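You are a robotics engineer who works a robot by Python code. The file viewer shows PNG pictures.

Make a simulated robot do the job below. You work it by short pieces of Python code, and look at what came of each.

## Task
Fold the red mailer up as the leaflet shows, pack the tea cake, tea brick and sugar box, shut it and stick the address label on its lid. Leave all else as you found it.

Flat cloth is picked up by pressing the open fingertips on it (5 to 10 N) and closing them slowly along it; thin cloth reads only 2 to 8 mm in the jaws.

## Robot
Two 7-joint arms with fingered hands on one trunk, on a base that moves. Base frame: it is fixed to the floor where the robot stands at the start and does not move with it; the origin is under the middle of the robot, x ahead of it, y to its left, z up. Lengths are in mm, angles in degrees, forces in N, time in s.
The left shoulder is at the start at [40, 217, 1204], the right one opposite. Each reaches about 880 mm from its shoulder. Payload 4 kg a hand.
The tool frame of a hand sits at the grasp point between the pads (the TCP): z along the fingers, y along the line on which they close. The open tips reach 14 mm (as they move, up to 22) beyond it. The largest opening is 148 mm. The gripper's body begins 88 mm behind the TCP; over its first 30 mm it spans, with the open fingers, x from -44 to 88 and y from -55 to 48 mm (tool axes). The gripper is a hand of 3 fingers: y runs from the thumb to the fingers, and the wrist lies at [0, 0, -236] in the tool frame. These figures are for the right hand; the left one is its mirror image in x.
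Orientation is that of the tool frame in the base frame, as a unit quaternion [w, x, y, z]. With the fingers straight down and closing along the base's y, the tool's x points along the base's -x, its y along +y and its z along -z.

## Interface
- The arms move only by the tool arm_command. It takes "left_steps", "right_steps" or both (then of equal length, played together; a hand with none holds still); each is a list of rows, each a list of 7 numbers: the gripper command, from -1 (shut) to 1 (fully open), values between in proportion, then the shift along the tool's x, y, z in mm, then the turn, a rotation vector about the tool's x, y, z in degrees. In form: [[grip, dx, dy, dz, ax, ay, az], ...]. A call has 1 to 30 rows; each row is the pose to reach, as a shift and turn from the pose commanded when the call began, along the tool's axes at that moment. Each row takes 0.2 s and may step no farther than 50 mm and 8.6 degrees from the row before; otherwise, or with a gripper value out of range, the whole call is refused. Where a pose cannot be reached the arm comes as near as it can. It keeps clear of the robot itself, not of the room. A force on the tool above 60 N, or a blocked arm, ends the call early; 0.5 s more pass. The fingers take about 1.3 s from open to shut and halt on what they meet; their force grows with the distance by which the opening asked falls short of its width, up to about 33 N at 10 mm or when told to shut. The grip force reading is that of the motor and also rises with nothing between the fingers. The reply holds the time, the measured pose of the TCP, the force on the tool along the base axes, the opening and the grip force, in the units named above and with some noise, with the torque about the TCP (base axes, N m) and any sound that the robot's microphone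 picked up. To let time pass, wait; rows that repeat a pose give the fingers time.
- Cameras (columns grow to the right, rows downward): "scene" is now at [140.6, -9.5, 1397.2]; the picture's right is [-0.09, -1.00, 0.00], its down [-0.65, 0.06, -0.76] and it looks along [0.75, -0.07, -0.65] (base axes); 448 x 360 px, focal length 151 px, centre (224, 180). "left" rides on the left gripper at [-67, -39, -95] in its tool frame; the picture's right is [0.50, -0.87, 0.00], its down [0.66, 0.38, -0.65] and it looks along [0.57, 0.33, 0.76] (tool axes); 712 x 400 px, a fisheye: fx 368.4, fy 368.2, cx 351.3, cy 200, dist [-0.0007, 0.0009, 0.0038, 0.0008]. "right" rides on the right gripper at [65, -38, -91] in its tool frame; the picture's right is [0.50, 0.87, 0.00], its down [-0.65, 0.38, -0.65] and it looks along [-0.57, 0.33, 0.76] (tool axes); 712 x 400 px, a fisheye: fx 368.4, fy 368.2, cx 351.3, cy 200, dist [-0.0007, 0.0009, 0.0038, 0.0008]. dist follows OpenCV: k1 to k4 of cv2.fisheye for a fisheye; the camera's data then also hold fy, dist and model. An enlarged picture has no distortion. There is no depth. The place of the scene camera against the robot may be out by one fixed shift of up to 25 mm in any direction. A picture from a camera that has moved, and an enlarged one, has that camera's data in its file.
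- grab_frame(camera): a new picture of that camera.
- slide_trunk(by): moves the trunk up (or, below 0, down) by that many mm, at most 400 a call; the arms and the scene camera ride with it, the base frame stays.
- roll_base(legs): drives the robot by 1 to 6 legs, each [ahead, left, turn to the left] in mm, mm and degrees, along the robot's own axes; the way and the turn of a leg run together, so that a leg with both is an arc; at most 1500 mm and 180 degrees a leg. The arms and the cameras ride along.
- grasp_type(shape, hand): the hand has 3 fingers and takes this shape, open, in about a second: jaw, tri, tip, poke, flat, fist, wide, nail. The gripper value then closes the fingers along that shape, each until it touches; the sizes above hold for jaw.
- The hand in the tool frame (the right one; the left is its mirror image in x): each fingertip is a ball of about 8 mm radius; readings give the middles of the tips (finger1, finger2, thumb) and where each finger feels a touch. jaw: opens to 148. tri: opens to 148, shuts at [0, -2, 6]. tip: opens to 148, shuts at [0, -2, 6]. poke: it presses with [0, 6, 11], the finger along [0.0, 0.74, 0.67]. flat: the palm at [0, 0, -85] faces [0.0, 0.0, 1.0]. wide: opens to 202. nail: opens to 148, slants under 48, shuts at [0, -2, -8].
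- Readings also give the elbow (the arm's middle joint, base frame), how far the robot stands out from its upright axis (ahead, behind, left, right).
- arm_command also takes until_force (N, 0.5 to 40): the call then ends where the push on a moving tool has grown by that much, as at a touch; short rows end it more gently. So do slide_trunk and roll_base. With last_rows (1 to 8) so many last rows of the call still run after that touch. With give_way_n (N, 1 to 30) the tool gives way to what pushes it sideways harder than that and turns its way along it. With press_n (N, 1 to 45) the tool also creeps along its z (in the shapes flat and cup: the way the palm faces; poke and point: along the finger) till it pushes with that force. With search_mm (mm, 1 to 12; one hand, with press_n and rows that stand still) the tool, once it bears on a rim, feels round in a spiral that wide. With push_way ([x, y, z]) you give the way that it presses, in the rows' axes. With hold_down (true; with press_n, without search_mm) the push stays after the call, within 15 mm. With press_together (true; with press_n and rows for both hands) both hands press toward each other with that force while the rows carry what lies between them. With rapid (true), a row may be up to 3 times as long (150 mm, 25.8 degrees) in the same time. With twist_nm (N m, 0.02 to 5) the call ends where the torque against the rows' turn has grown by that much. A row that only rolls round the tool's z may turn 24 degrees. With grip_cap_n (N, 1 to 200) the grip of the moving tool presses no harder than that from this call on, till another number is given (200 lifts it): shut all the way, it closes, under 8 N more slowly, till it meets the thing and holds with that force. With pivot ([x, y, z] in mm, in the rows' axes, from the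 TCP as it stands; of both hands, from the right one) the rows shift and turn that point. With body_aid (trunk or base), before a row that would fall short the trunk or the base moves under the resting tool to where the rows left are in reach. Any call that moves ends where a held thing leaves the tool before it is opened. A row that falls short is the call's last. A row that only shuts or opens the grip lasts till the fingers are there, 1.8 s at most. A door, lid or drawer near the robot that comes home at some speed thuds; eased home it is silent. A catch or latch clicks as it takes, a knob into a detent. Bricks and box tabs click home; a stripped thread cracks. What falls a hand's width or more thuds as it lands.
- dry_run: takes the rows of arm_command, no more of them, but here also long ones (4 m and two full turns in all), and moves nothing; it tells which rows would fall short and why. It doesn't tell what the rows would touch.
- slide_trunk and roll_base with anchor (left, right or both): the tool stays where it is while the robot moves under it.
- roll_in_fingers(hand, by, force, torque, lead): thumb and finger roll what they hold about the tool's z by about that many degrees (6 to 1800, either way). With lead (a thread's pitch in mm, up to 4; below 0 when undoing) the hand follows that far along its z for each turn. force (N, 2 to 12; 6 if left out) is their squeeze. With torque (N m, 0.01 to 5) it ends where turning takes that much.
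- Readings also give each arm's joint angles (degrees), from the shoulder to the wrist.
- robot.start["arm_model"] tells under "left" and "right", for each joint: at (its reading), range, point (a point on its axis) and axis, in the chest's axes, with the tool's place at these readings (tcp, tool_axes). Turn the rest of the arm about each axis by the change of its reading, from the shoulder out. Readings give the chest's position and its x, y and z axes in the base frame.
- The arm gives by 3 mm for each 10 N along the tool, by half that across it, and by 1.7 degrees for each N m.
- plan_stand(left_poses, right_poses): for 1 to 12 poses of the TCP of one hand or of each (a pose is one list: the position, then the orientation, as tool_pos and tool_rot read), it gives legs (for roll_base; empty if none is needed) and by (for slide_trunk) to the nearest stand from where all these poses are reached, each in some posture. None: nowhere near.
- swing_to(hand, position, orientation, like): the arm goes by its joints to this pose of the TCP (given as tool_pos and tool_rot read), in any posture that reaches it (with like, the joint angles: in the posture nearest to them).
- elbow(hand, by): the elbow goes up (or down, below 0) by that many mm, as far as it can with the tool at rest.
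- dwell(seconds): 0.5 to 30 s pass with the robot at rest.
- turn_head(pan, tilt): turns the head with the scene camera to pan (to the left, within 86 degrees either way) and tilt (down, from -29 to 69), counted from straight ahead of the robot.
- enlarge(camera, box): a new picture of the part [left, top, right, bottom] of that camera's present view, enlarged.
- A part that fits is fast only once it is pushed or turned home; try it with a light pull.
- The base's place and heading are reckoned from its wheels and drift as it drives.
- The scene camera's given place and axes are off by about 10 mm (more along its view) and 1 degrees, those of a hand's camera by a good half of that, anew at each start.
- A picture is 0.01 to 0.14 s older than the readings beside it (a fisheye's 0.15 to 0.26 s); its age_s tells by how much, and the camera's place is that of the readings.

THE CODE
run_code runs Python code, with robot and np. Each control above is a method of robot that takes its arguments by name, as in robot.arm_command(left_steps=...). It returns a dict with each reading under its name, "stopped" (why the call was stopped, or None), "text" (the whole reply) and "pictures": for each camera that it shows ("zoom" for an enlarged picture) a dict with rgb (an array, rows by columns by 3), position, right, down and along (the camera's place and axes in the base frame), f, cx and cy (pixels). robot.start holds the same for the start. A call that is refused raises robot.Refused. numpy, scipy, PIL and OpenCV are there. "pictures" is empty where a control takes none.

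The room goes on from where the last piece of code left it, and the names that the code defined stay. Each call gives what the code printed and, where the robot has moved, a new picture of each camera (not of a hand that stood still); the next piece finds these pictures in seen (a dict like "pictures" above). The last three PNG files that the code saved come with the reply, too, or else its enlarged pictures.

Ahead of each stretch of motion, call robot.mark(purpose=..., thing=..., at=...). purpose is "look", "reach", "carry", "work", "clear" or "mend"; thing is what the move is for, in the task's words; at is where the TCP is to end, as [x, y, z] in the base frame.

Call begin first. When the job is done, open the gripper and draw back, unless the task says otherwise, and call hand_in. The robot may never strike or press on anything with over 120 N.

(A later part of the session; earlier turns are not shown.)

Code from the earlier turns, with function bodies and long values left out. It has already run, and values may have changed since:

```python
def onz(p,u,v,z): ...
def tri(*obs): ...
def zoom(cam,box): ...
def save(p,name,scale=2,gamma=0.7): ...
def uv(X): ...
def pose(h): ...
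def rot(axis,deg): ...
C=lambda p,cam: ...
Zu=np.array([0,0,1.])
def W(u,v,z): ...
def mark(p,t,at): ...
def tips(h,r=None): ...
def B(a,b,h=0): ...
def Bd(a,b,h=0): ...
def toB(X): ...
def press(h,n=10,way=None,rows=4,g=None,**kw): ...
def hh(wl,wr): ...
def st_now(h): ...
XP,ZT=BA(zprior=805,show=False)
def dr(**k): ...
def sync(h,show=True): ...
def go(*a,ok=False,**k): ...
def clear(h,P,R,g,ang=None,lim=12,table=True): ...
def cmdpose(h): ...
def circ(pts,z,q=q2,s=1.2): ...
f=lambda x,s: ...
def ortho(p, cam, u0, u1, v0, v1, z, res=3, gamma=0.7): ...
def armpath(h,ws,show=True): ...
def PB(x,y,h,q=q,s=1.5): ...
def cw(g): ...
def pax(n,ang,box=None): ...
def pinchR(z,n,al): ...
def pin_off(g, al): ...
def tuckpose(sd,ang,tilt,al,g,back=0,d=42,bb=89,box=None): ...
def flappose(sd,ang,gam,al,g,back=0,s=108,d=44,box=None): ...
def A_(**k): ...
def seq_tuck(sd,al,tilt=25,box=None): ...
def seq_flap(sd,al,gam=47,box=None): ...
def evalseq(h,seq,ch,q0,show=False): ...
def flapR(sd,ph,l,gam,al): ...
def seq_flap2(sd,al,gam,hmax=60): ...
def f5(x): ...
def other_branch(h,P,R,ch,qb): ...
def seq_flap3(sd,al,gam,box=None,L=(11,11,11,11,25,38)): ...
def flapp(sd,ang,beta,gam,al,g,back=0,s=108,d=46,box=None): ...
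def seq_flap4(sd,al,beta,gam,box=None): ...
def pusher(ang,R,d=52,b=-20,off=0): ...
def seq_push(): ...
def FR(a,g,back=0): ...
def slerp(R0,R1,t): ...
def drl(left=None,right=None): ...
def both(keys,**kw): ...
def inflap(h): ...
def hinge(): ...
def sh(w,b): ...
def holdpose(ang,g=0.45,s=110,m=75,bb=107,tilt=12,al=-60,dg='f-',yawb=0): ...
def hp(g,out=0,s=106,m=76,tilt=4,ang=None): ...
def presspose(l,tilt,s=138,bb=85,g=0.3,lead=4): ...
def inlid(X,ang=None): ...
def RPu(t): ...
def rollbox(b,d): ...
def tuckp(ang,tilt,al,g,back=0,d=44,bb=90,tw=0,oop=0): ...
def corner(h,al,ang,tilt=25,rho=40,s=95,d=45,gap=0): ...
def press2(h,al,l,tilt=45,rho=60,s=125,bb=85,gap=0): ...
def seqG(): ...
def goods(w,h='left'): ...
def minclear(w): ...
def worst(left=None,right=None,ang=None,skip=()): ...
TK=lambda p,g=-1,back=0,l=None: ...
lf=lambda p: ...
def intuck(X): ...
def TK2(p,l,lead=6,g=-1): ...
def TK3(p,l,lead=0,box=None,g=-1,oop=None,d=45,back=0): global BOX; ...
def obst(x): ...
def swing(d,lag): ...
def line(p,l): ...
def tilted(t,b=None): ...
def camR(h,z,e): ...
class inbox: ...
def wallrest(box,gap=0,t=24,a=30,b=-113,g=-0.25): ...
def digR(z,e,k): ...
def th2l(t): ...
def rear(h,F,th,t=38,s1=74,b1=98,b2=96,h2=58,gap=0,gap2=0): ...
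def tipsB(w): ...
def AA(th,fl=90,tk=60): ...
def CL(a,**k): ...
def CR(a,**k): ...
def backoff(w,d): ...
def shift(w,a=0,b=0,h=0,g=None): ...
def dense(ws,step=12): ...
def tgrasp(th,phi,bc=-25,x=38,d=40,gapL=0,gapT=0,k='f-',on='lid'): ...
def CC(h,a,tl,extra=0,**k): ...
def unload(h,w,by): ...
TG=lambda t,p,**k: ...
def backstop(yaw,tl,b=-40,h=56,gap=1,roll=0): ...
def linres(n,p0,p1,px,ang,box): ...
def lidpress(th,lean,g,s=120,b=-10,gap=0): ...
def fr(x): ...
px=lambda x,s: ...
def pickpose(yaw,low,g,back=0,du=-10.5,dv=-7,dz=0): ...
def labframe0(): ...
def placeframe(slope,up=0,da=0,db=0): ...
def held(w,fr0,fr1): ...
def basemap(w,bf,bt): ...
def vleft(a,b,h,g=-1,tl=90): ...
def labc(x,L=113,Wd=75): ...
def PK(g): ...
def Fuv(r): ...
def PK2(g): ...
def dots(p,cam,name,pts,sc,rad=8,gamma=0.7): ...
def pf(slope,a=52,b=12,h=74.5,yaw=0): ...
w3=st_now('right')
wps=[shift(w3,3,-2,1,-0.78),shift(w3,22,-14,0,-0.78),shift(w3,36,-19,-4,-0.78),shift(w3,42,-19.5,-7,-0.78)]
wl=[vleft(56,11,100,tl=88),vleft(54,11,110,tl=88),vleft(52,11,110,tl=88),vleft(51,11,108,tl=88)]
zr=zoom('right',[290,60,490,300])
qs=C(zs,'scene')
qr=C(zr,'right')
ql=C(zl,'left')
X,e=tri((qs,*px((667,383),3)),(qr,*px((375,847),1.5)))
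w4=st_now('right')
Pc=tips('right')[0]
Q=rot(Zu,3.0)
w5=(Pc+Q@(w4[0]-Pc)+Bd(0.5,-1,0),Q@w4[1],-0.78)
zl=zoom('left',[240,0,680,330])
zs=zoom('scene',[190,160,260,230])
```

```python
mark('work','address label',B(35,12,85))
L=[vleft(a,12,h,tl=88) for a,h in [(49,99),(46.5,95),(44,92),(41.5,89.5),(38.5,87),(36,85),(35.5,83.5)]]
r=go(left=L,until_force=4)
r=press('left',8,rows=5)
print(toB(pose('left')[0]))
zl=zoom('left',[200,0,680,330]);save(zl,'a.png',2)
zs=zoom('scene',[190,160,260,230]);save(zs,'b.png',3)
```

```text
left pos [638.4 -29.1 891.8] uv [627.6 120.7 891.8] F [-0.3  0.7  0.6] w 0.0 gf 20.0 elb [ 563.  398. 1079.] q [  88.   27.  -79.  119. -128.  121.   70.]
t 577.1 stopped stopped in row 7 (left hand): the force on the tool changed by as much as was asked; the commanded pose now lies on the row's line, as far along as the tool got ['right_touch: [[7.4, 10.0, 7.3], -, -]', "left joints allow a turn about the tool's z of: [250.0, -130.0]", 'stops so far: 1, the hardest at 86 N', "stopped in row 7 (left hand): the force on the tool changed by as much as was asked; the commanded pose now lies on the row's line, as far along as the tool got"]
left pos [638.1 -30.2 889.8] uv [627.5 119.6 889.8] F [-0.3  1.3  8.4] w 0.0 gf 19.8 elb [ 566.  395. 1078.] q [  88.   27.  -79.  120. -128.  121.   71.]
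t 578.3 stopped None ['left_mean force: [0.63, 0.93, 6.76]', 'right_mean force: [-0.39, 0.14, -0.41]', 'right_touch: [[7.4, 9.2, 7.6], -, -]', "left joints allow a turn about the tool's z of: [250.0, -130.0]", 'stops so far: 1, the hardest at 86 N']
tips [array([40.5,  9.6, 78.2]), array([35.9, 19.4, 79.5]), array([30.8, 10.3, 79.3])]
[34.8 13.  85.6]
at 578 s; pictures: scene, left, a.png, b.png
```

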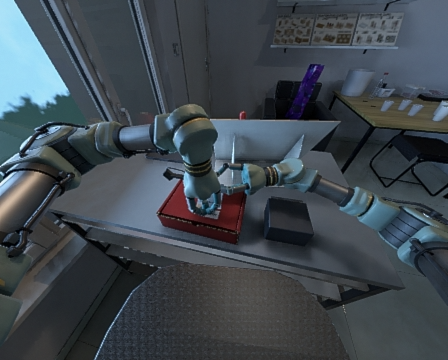

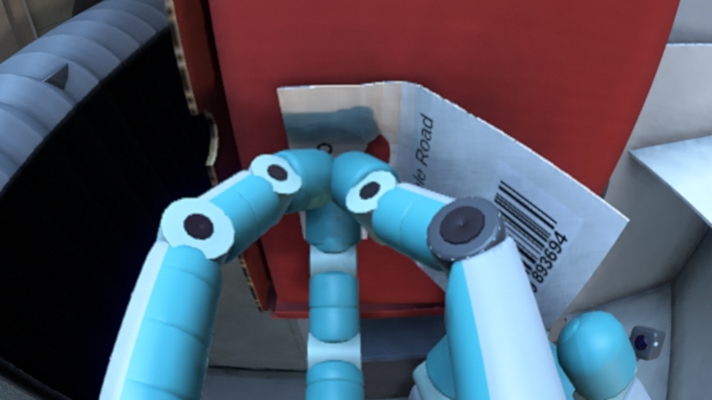

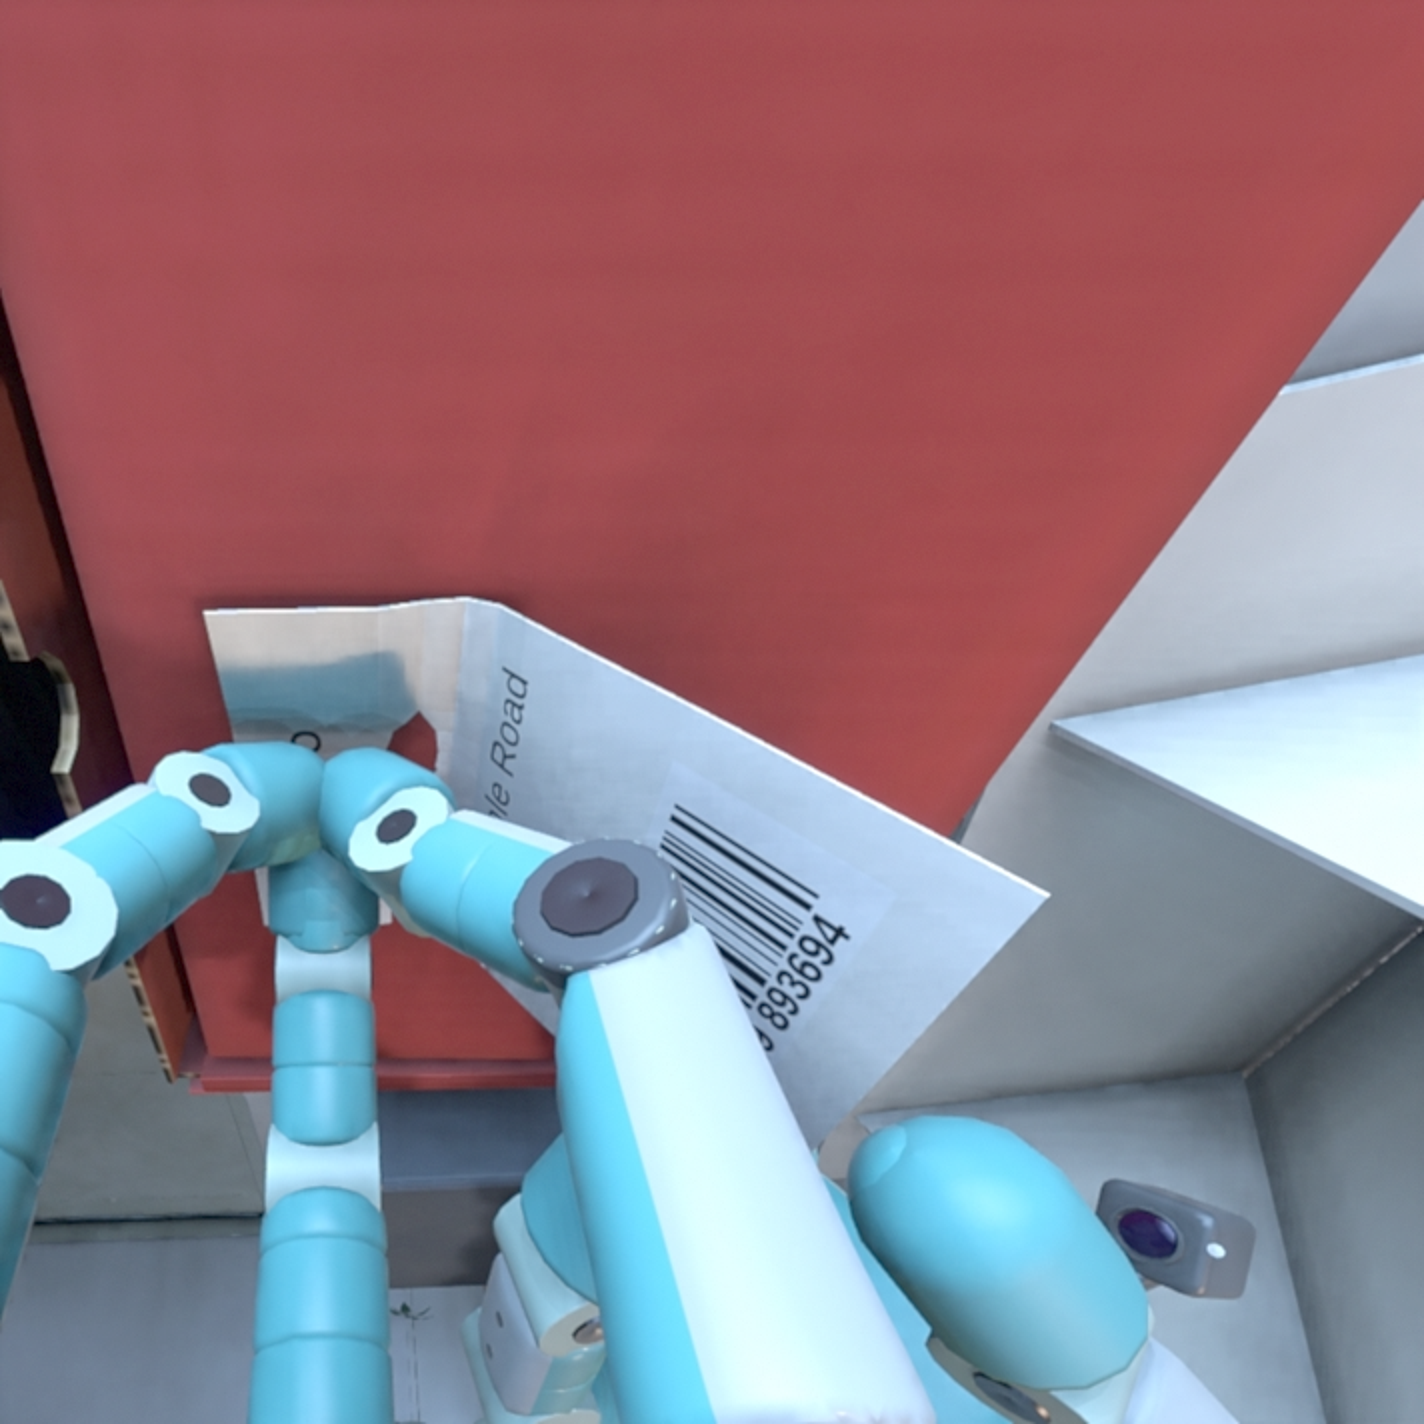

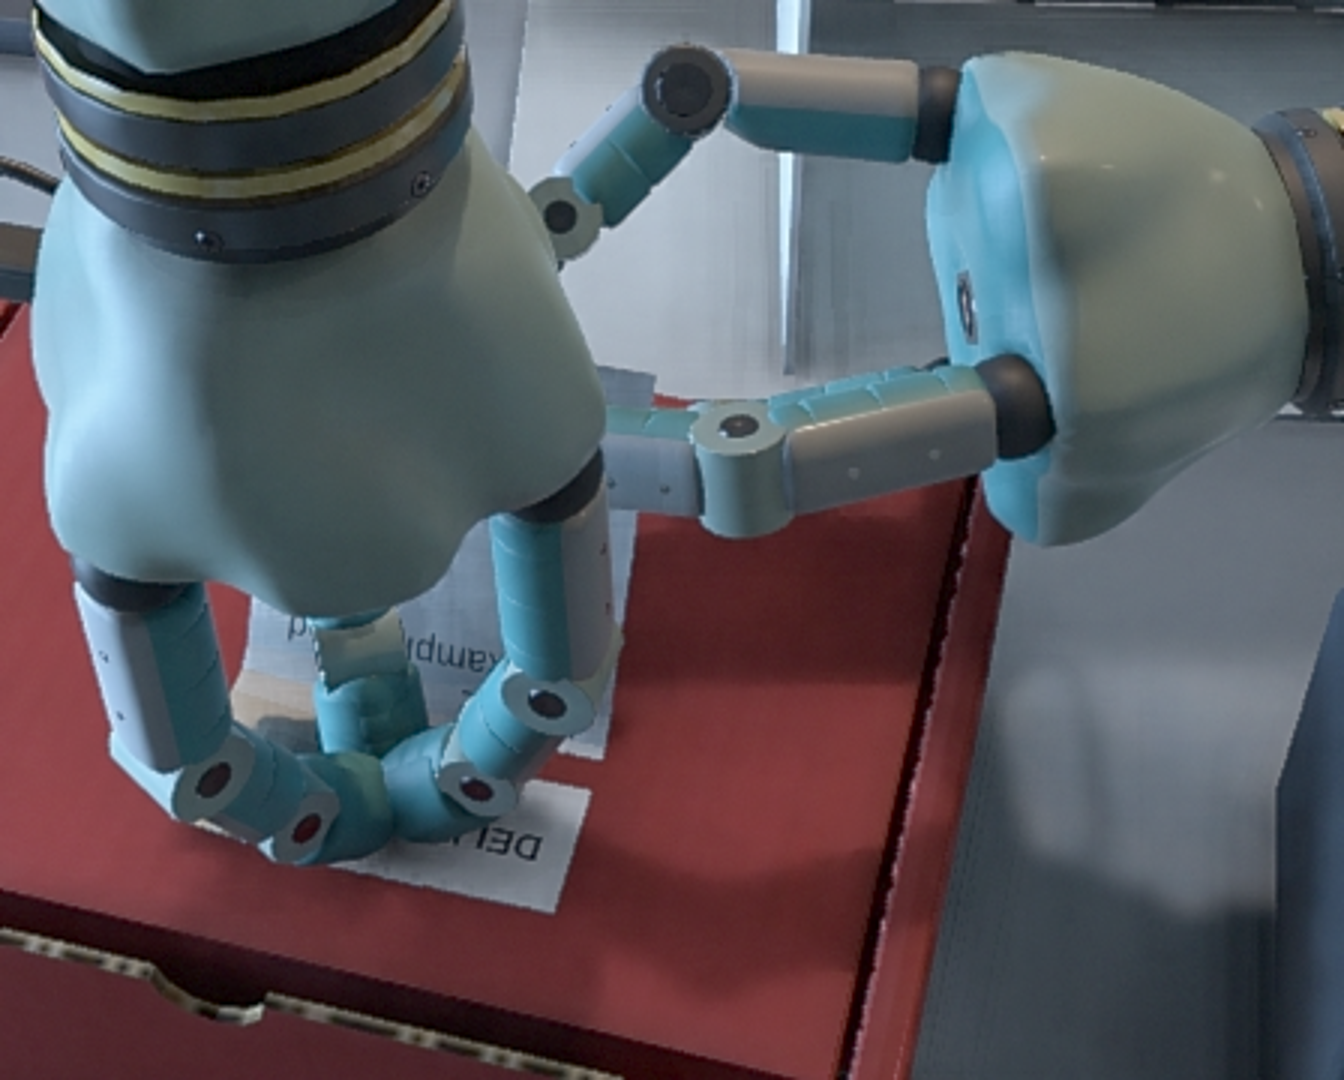

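```python
qs=C(zs,'scene');ql=C(zl,'left')
print('L label',[toB(onz(ql,*px(p_,2),ZT+72.5)).round(1) for p_ in [(204,610),(232,738),(263,922)]],'lid',[toB(onz(ql,*px(p_,2),ZT+71.5)).round(1) for p_ in [(0,290),(75,570),(133,780)]])
print('S label',[toB(onz(qs,*px(p_,3),ZT+74.5)).round(1) for p_ in [(328,865),(555,913),(590,791)]])
w6=st_now('right')
wps=[shift(w6,-5,0,0,-0.78),shift(w6,-11,0,0,-0.78),shift(w6,-17,1,0.5,-0.78),shift(w6,-24,2,1,-0.78)]
print([clear('right',*w,None,8) for w in wps])
```

```text
L label [array([ 53.9, -21.4,  72.5]), array([52.1,  1.4, 72.5]), array([50.4, 48.7, 72.5])] lid [array([ 72. , -58.7,  71.5]), array([ 71.6, -26.8,  71.5]), array([70.8, 11.2, 71.5])]
S label [array([49.6,  4.3, 74.5]), array([48.3, 48.7, 74.5]), array([20.5, 47.3, 74.5])]
[['lid-:f11=4', 'LABEL:wrist=21'], ['lid-:f11=4', 'LABEL:wrist=23'], ['lid-:f11=4', 'LABEL:wrist=25'], ['back+:f11=7', 'lid-:f11=4']]
at 578 s; pictures: none, as the robot has not moved
```

```python
mark('clear','address label',wps[-1][0])
r=go(right=wps,vmax=3.2,until_force=5)
print(toB(pose('right')[0]),toB(pose('left')[0]),r['left_wrist_force'])
zl=zoom('left',[200,0,680,330]);save(zl,'a.png',2)
zs=zoom('scene',[190,160,260,230]);save(zs,'b.png',3)
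```

```text
right pos [715.9 -62.4 937.2] uv [710.7 106.4 937.2] F [-0.2  0.1  0.4] w 16.1 gf 0.0 elb [ 629. -351.  957.] q [ 65.  33. -72.  91. -46.  56. -51.]
t 580.6 stopped None ["right joints allow a turn about the tool's z of: [290.0, -130.0]", 'stops so far: 1, the hardest at 86 N']
[-48.9  22.5 133. ] [34.5 13.1 85.7] [-0.5, 0.0, 7.3]
at 581 s; pictures: scene, right, a.png, b.png
```

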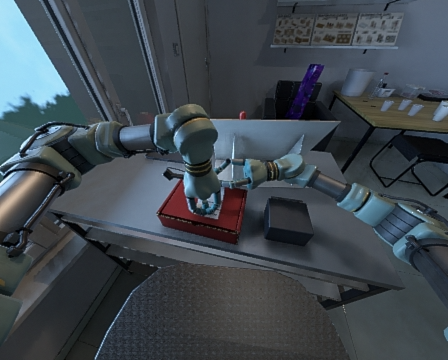

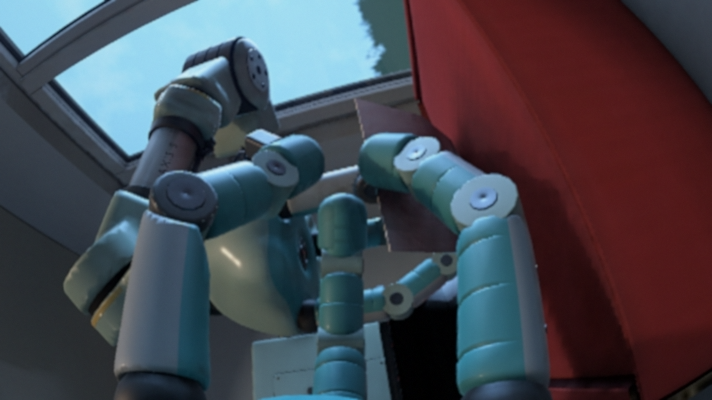

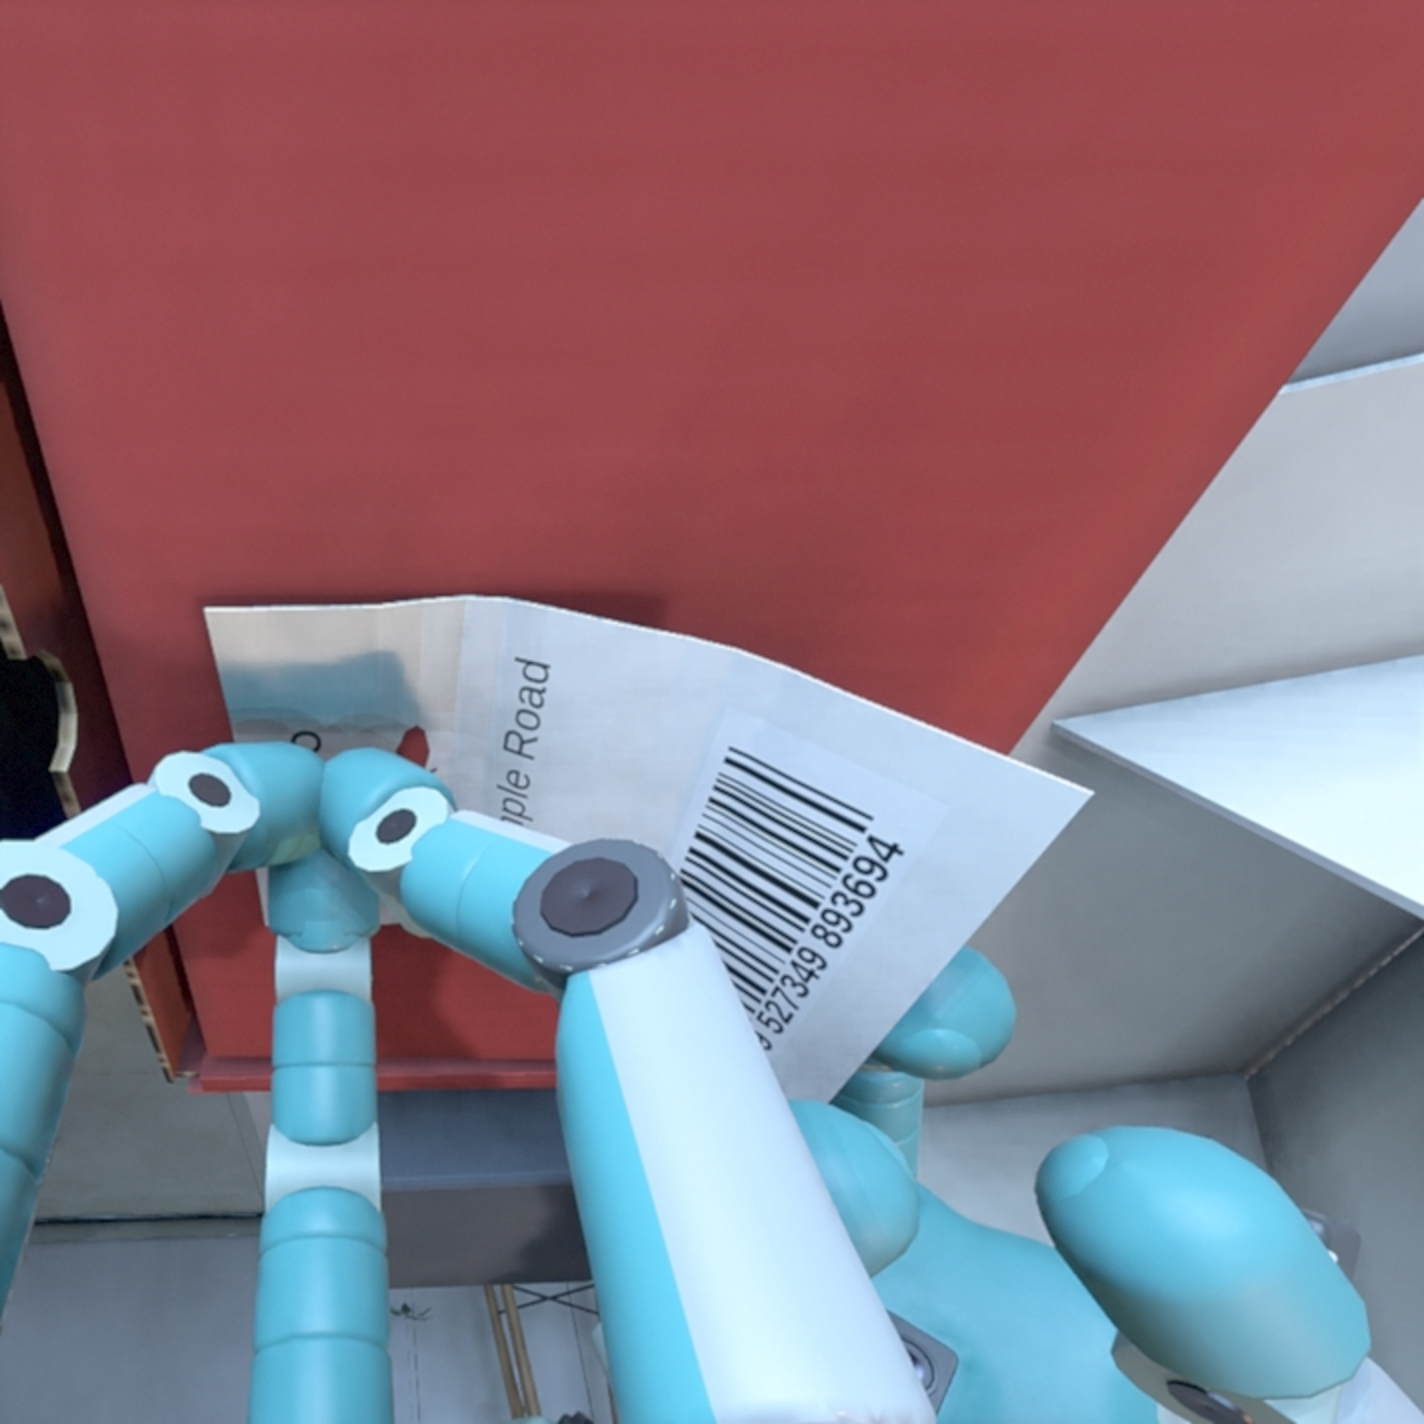

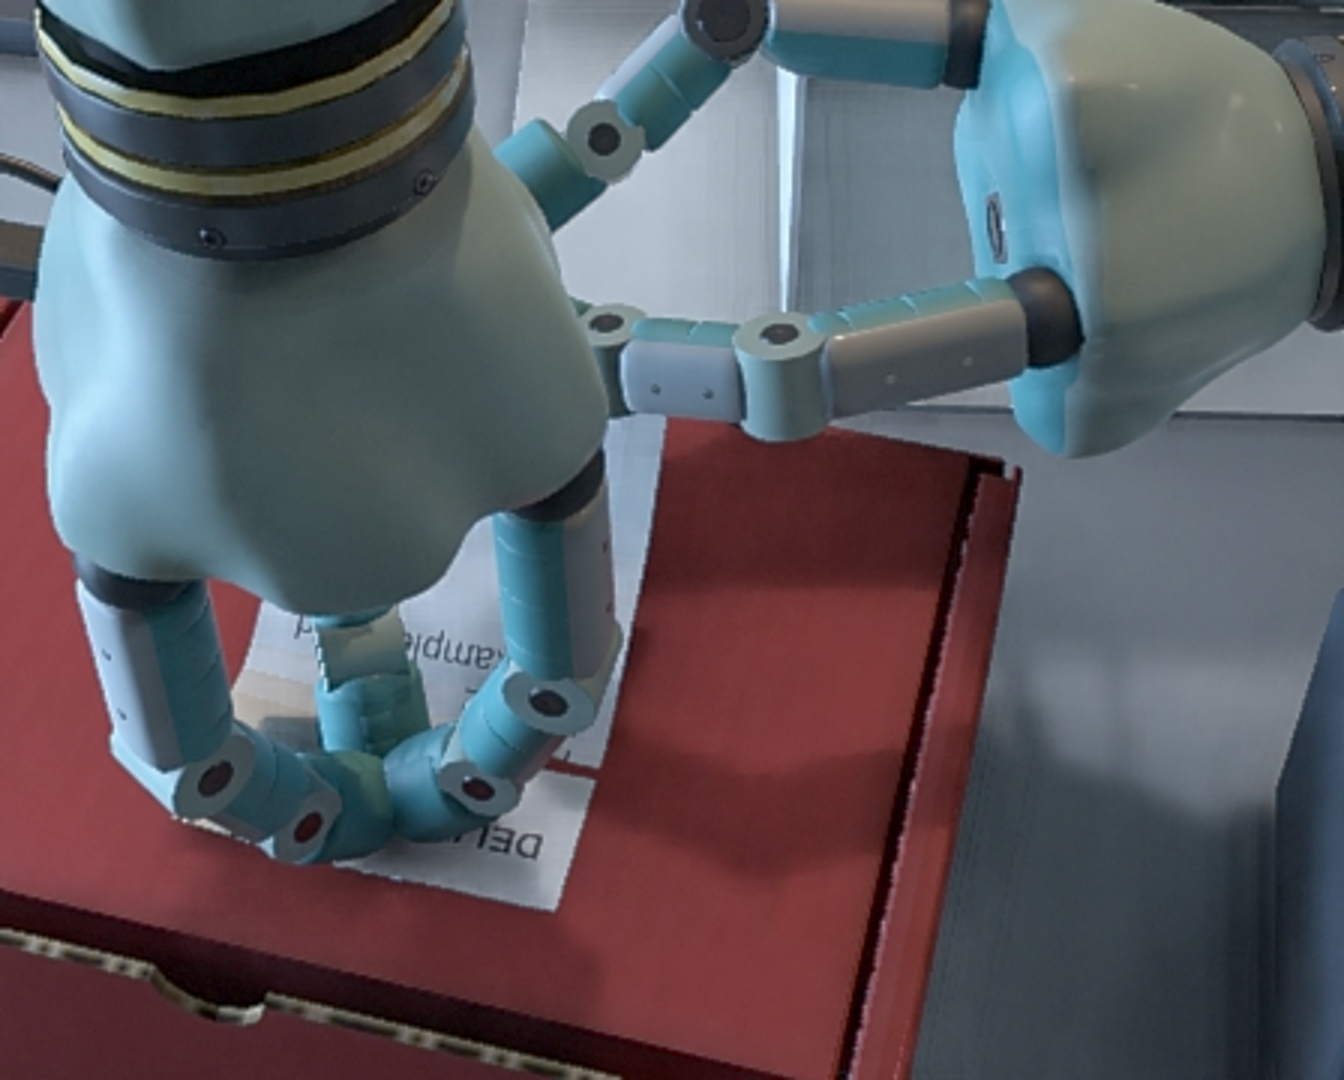

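```python
w7=st_now('right');print(uv(w7[0]))
Q=rot(Zu,-10)
wps=[shift(w7,-12,1,1,-0.78),shift(w7,-24,12,6,-0.78),shift(w7,-22,50,24,-0.7),(shift(w7,0,115,60,0)[0],rot(Zu,-6)@w7[1],-0.1),(W(680,-75,1035),rot(Zu,-14)@w7[1],1.0)]
for w in wps:print(uv(w[0]).round(),clear('right',*w,None,20))
worst(right=wps,skip=('LABEL',));print(dr(right=wps,vmax=30))
```

```text
[711.9 103.3 937.6]
[724. 102. 939.] ['back-:f11=8', 'lid-:f11=7']
[735.  90. 944.] ['back-:f11=18', 'lid-:f11=18']
[732.  52. 962.] []
[707. -12. 998.] []
[ 680.  -75. 1035.] []
13 steps; nearest: [(7.0, 0, 'lid-:f11=7'), (8.0, 0, 'back-:f11=8')]
every row is in reach
at 581 s; pictures: scene
```

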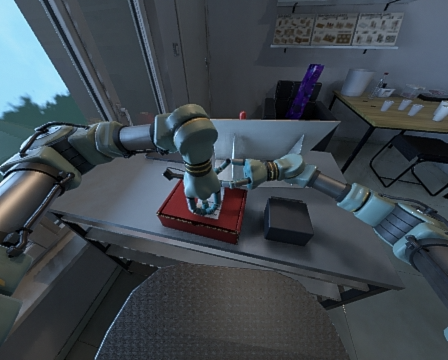

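```python
mark('clear','address label',wps[1][0])
r=go(right=wps[:2],vmax=7,hold=1,ok=True)
zl=zoom('left',[200,0,680,330]);save(zl,'a.png',2)
zs=zoom('scene',[190,160,260,230]);save(zs,'b.png',3)
```

```text
right pos [734.9 -81.9 945.6] uv [733.7  91.9 945.6] F [-0.1 -0.5  0.5] w 16.1 gf 0.0 elb [ 631. -346.  962.] q [ 66.  33. -71.  86. -46.  62. -54.]
t 581.9 stopped None ["right joints allow a turn about the tool's z of: [290.0, -130.0]", 'stops so far: 1, the hardest at 86 N']
at 582 s; pictures: scene, right, a.png, b.png
```

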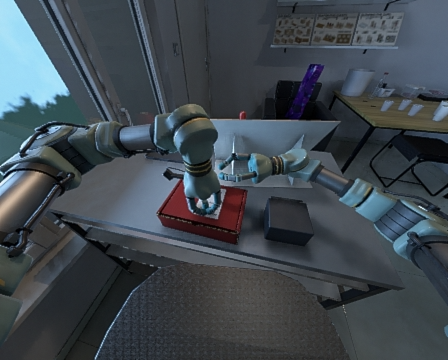

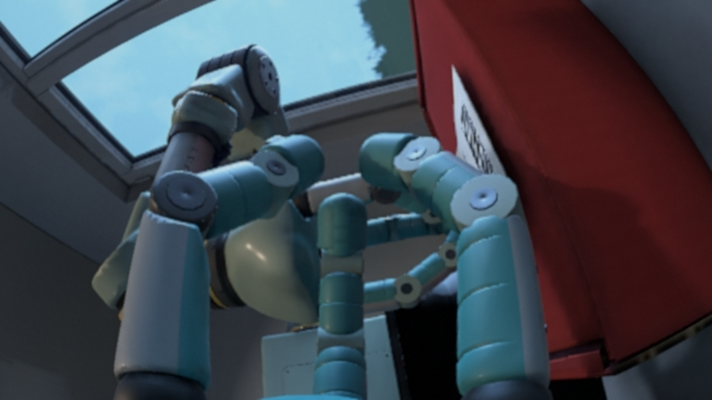

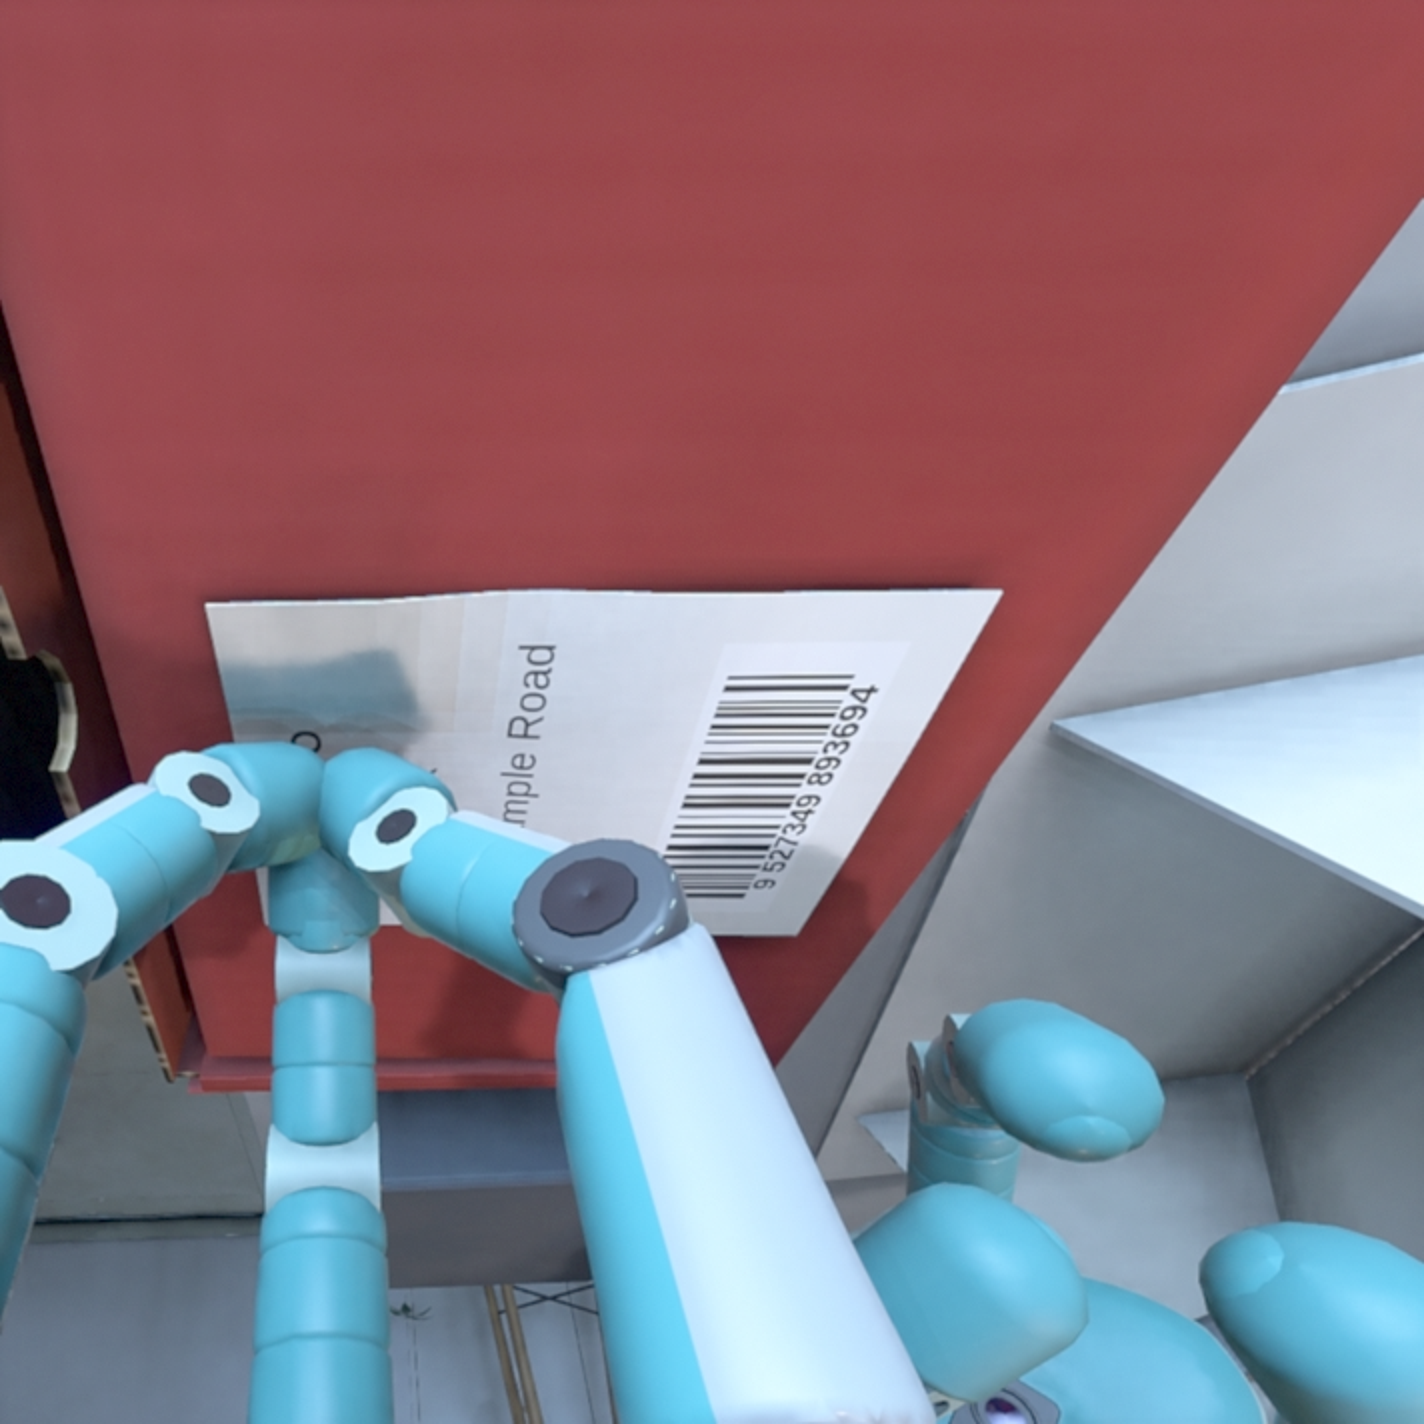

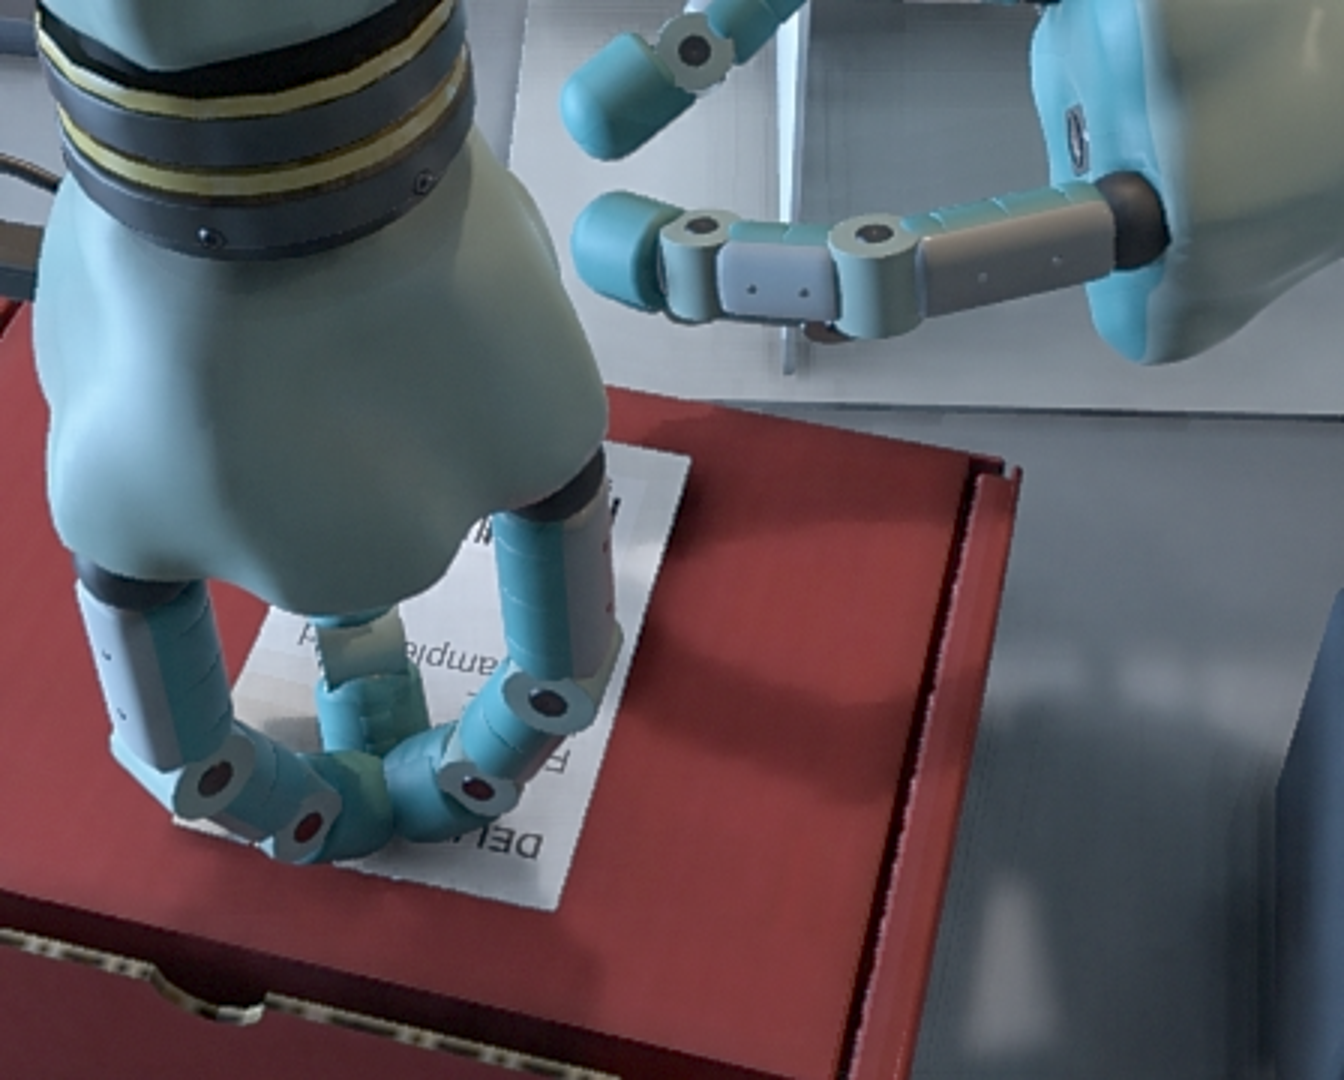

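```python
sync('left');print(toB(cmdpose('left')[0]))
hc=lambda a:87.3+(35-a)*0.035
def dabpath(a0,b0,a,b,depth=4.5):
    return [vleft(a0,b0,hc(a0)+4,tl=88),vleft((a0+a)/2,(b0+b)/2,hc(a)+9,tl=88),vleft(a,b,hc(a)+5,tl=88),vleft(a,b,hc(a)-depth*0.4,tl=88),vleft(a,b,hc(a)-depth,tl=88)]
L=dabpath(35,12,-4,12.5)
Rr=[wps[2],wps[3],wps[4]]
worst(left=L,right=Rr,skip=('LABEL','lid'))
mark('work','address label',L[-1][0])
r=go(left=L,right=Rr,vmax=36,hold=1,ok=True)
print(toB(pose('left')[0]))
zl=zoom('left',[120,0,600,330]);save(zl,'a.png',2)
```

```text
sync left [-0.  0. -0.]
[34.5 13.1 85.6]
11 steps; nearest: [(22.0, 0, 'back-:f11=22')]
left pos [675.9 -39.5 891.6] uv [666.4 119.4 891.6] F [-3.3  2.5 12.9] w 0.0 gf 19.3 elb [ 573.  387. 1083.] q [  90.   25.  -81.  110. -127.  119.   64.]
right pos [ 641.3 -230.8 1034.4] uv [ 677.5  -74.7 1034.4] F [ 0.1  0.  -0.5] w 147.1 gf 0.1 elb [ 516. -514. 1020.] q [ 65.  67. -63. 117. -36.  49. -41.]
t 584.8 stopped None ["left joints allow a turn about the tool's z of: [240.0, -130.0]", "right joints allow a turn about the tool's z of: [270.0, -150.0]", 'stops so far: 1, the hardest at 86 N']
[-4.1 11.5 87.4]
at 585 s; pictures: scene, right, left, a.png
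```

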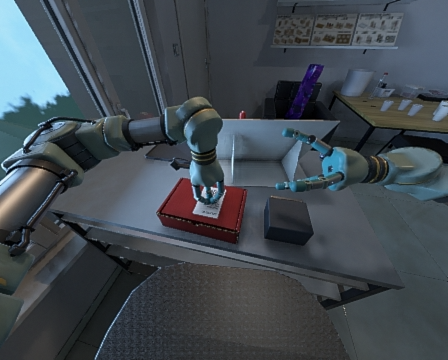

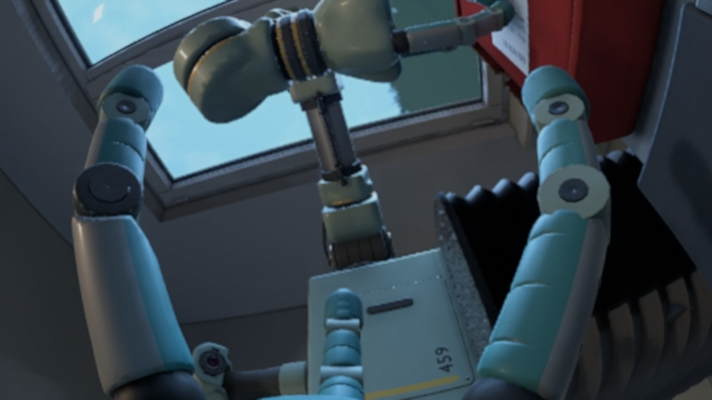

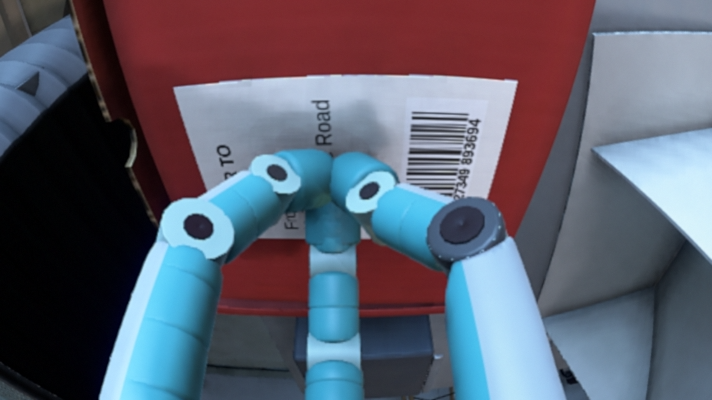

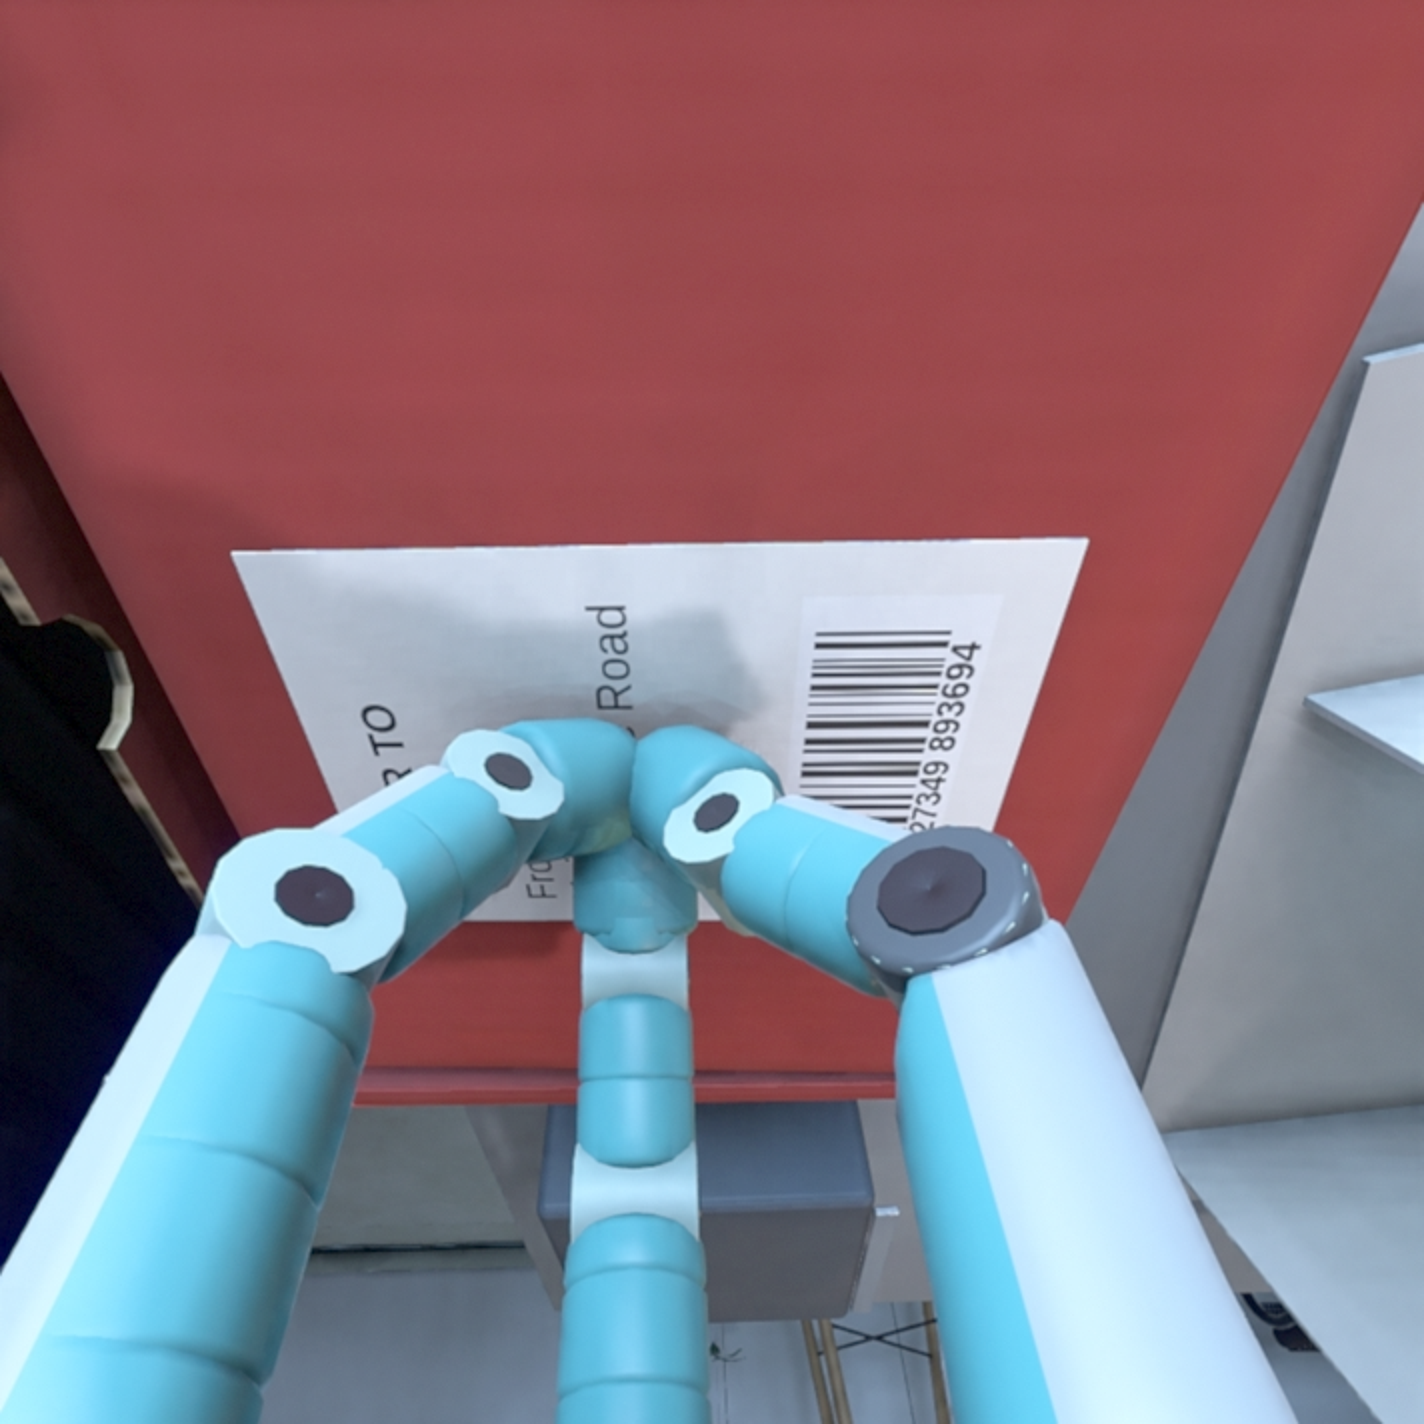

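```python
import io,contextlib
pts=[(-4,12.5),(-44,12.5),(-47,37),(-5,37),(37,37),(37,-11),(-5,-11),(-47,-11)]
allL=sum([dabpath(*pts[i],*pts[i+1],3.8) for i in range(len(pts)-1)],[])
print(min(float(c.split('=')[1]) for w in allL for c in clear('left',*w,None,60) if c.startswith('STAND')) if any(c.startswith('STAND') for w in allL for c in clear('left',*w,None,60)) else 'stand>60')
for i in range(len(pts)-1):
    L=dabpath(*pts[i],*pts[i+1],3.8)
    t_=dr(left=L,vmax=36)
    if 'every row' not in t_: print(t_);break
    mark('work','address label',L[-1][0])
    with contextlib.redirect_stdout(io.StringIO()): r=go(left=L,vmax=36,hold=1,ok=True)
    print(pts[i+1],toB(pose('left')[0]).round(1),r['left_wrist_force'],r['stopped'],r['clock'])
    if r['stopped'] or r['left_wrist_force'][2]>25:break
zl=zoom('left',[60,0,540,330]);save(zl,'a.png',2)
zs=zoom('scene',[150,160,260,250]);save(zs,'b.png',3)
```

```text
stand>60
(-44, 12.5) [-43.   13.   89.8] [0.0, 1.0, 10.2] None 586.1
(-47, 37) [-46.7  37.8  87.7] [0.9, 1.0, 10.3] None 587.4
(-5, 37) [-4.9 36.2 86.7] [0.2, 0.6, 10.0] None 588.7
(37, 37) [37.4 36.6 86.5] [0.6, 2.9, 12.6] None 590.0
(37, -11) [ 37.9 -11.4  85.8] [0.1, 0.8, 11.8] None 591.3
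(-5, -11) [ -4.1 -10.4  87. ] [-1.2, 1.7, 11.4] None 592.6
(-47, -11) [-45.7 -11.   87.9] [-1.1, 0.7, 11.0] None 593.9
at 594 s; pictures: scene, left, a.png, b.png
```

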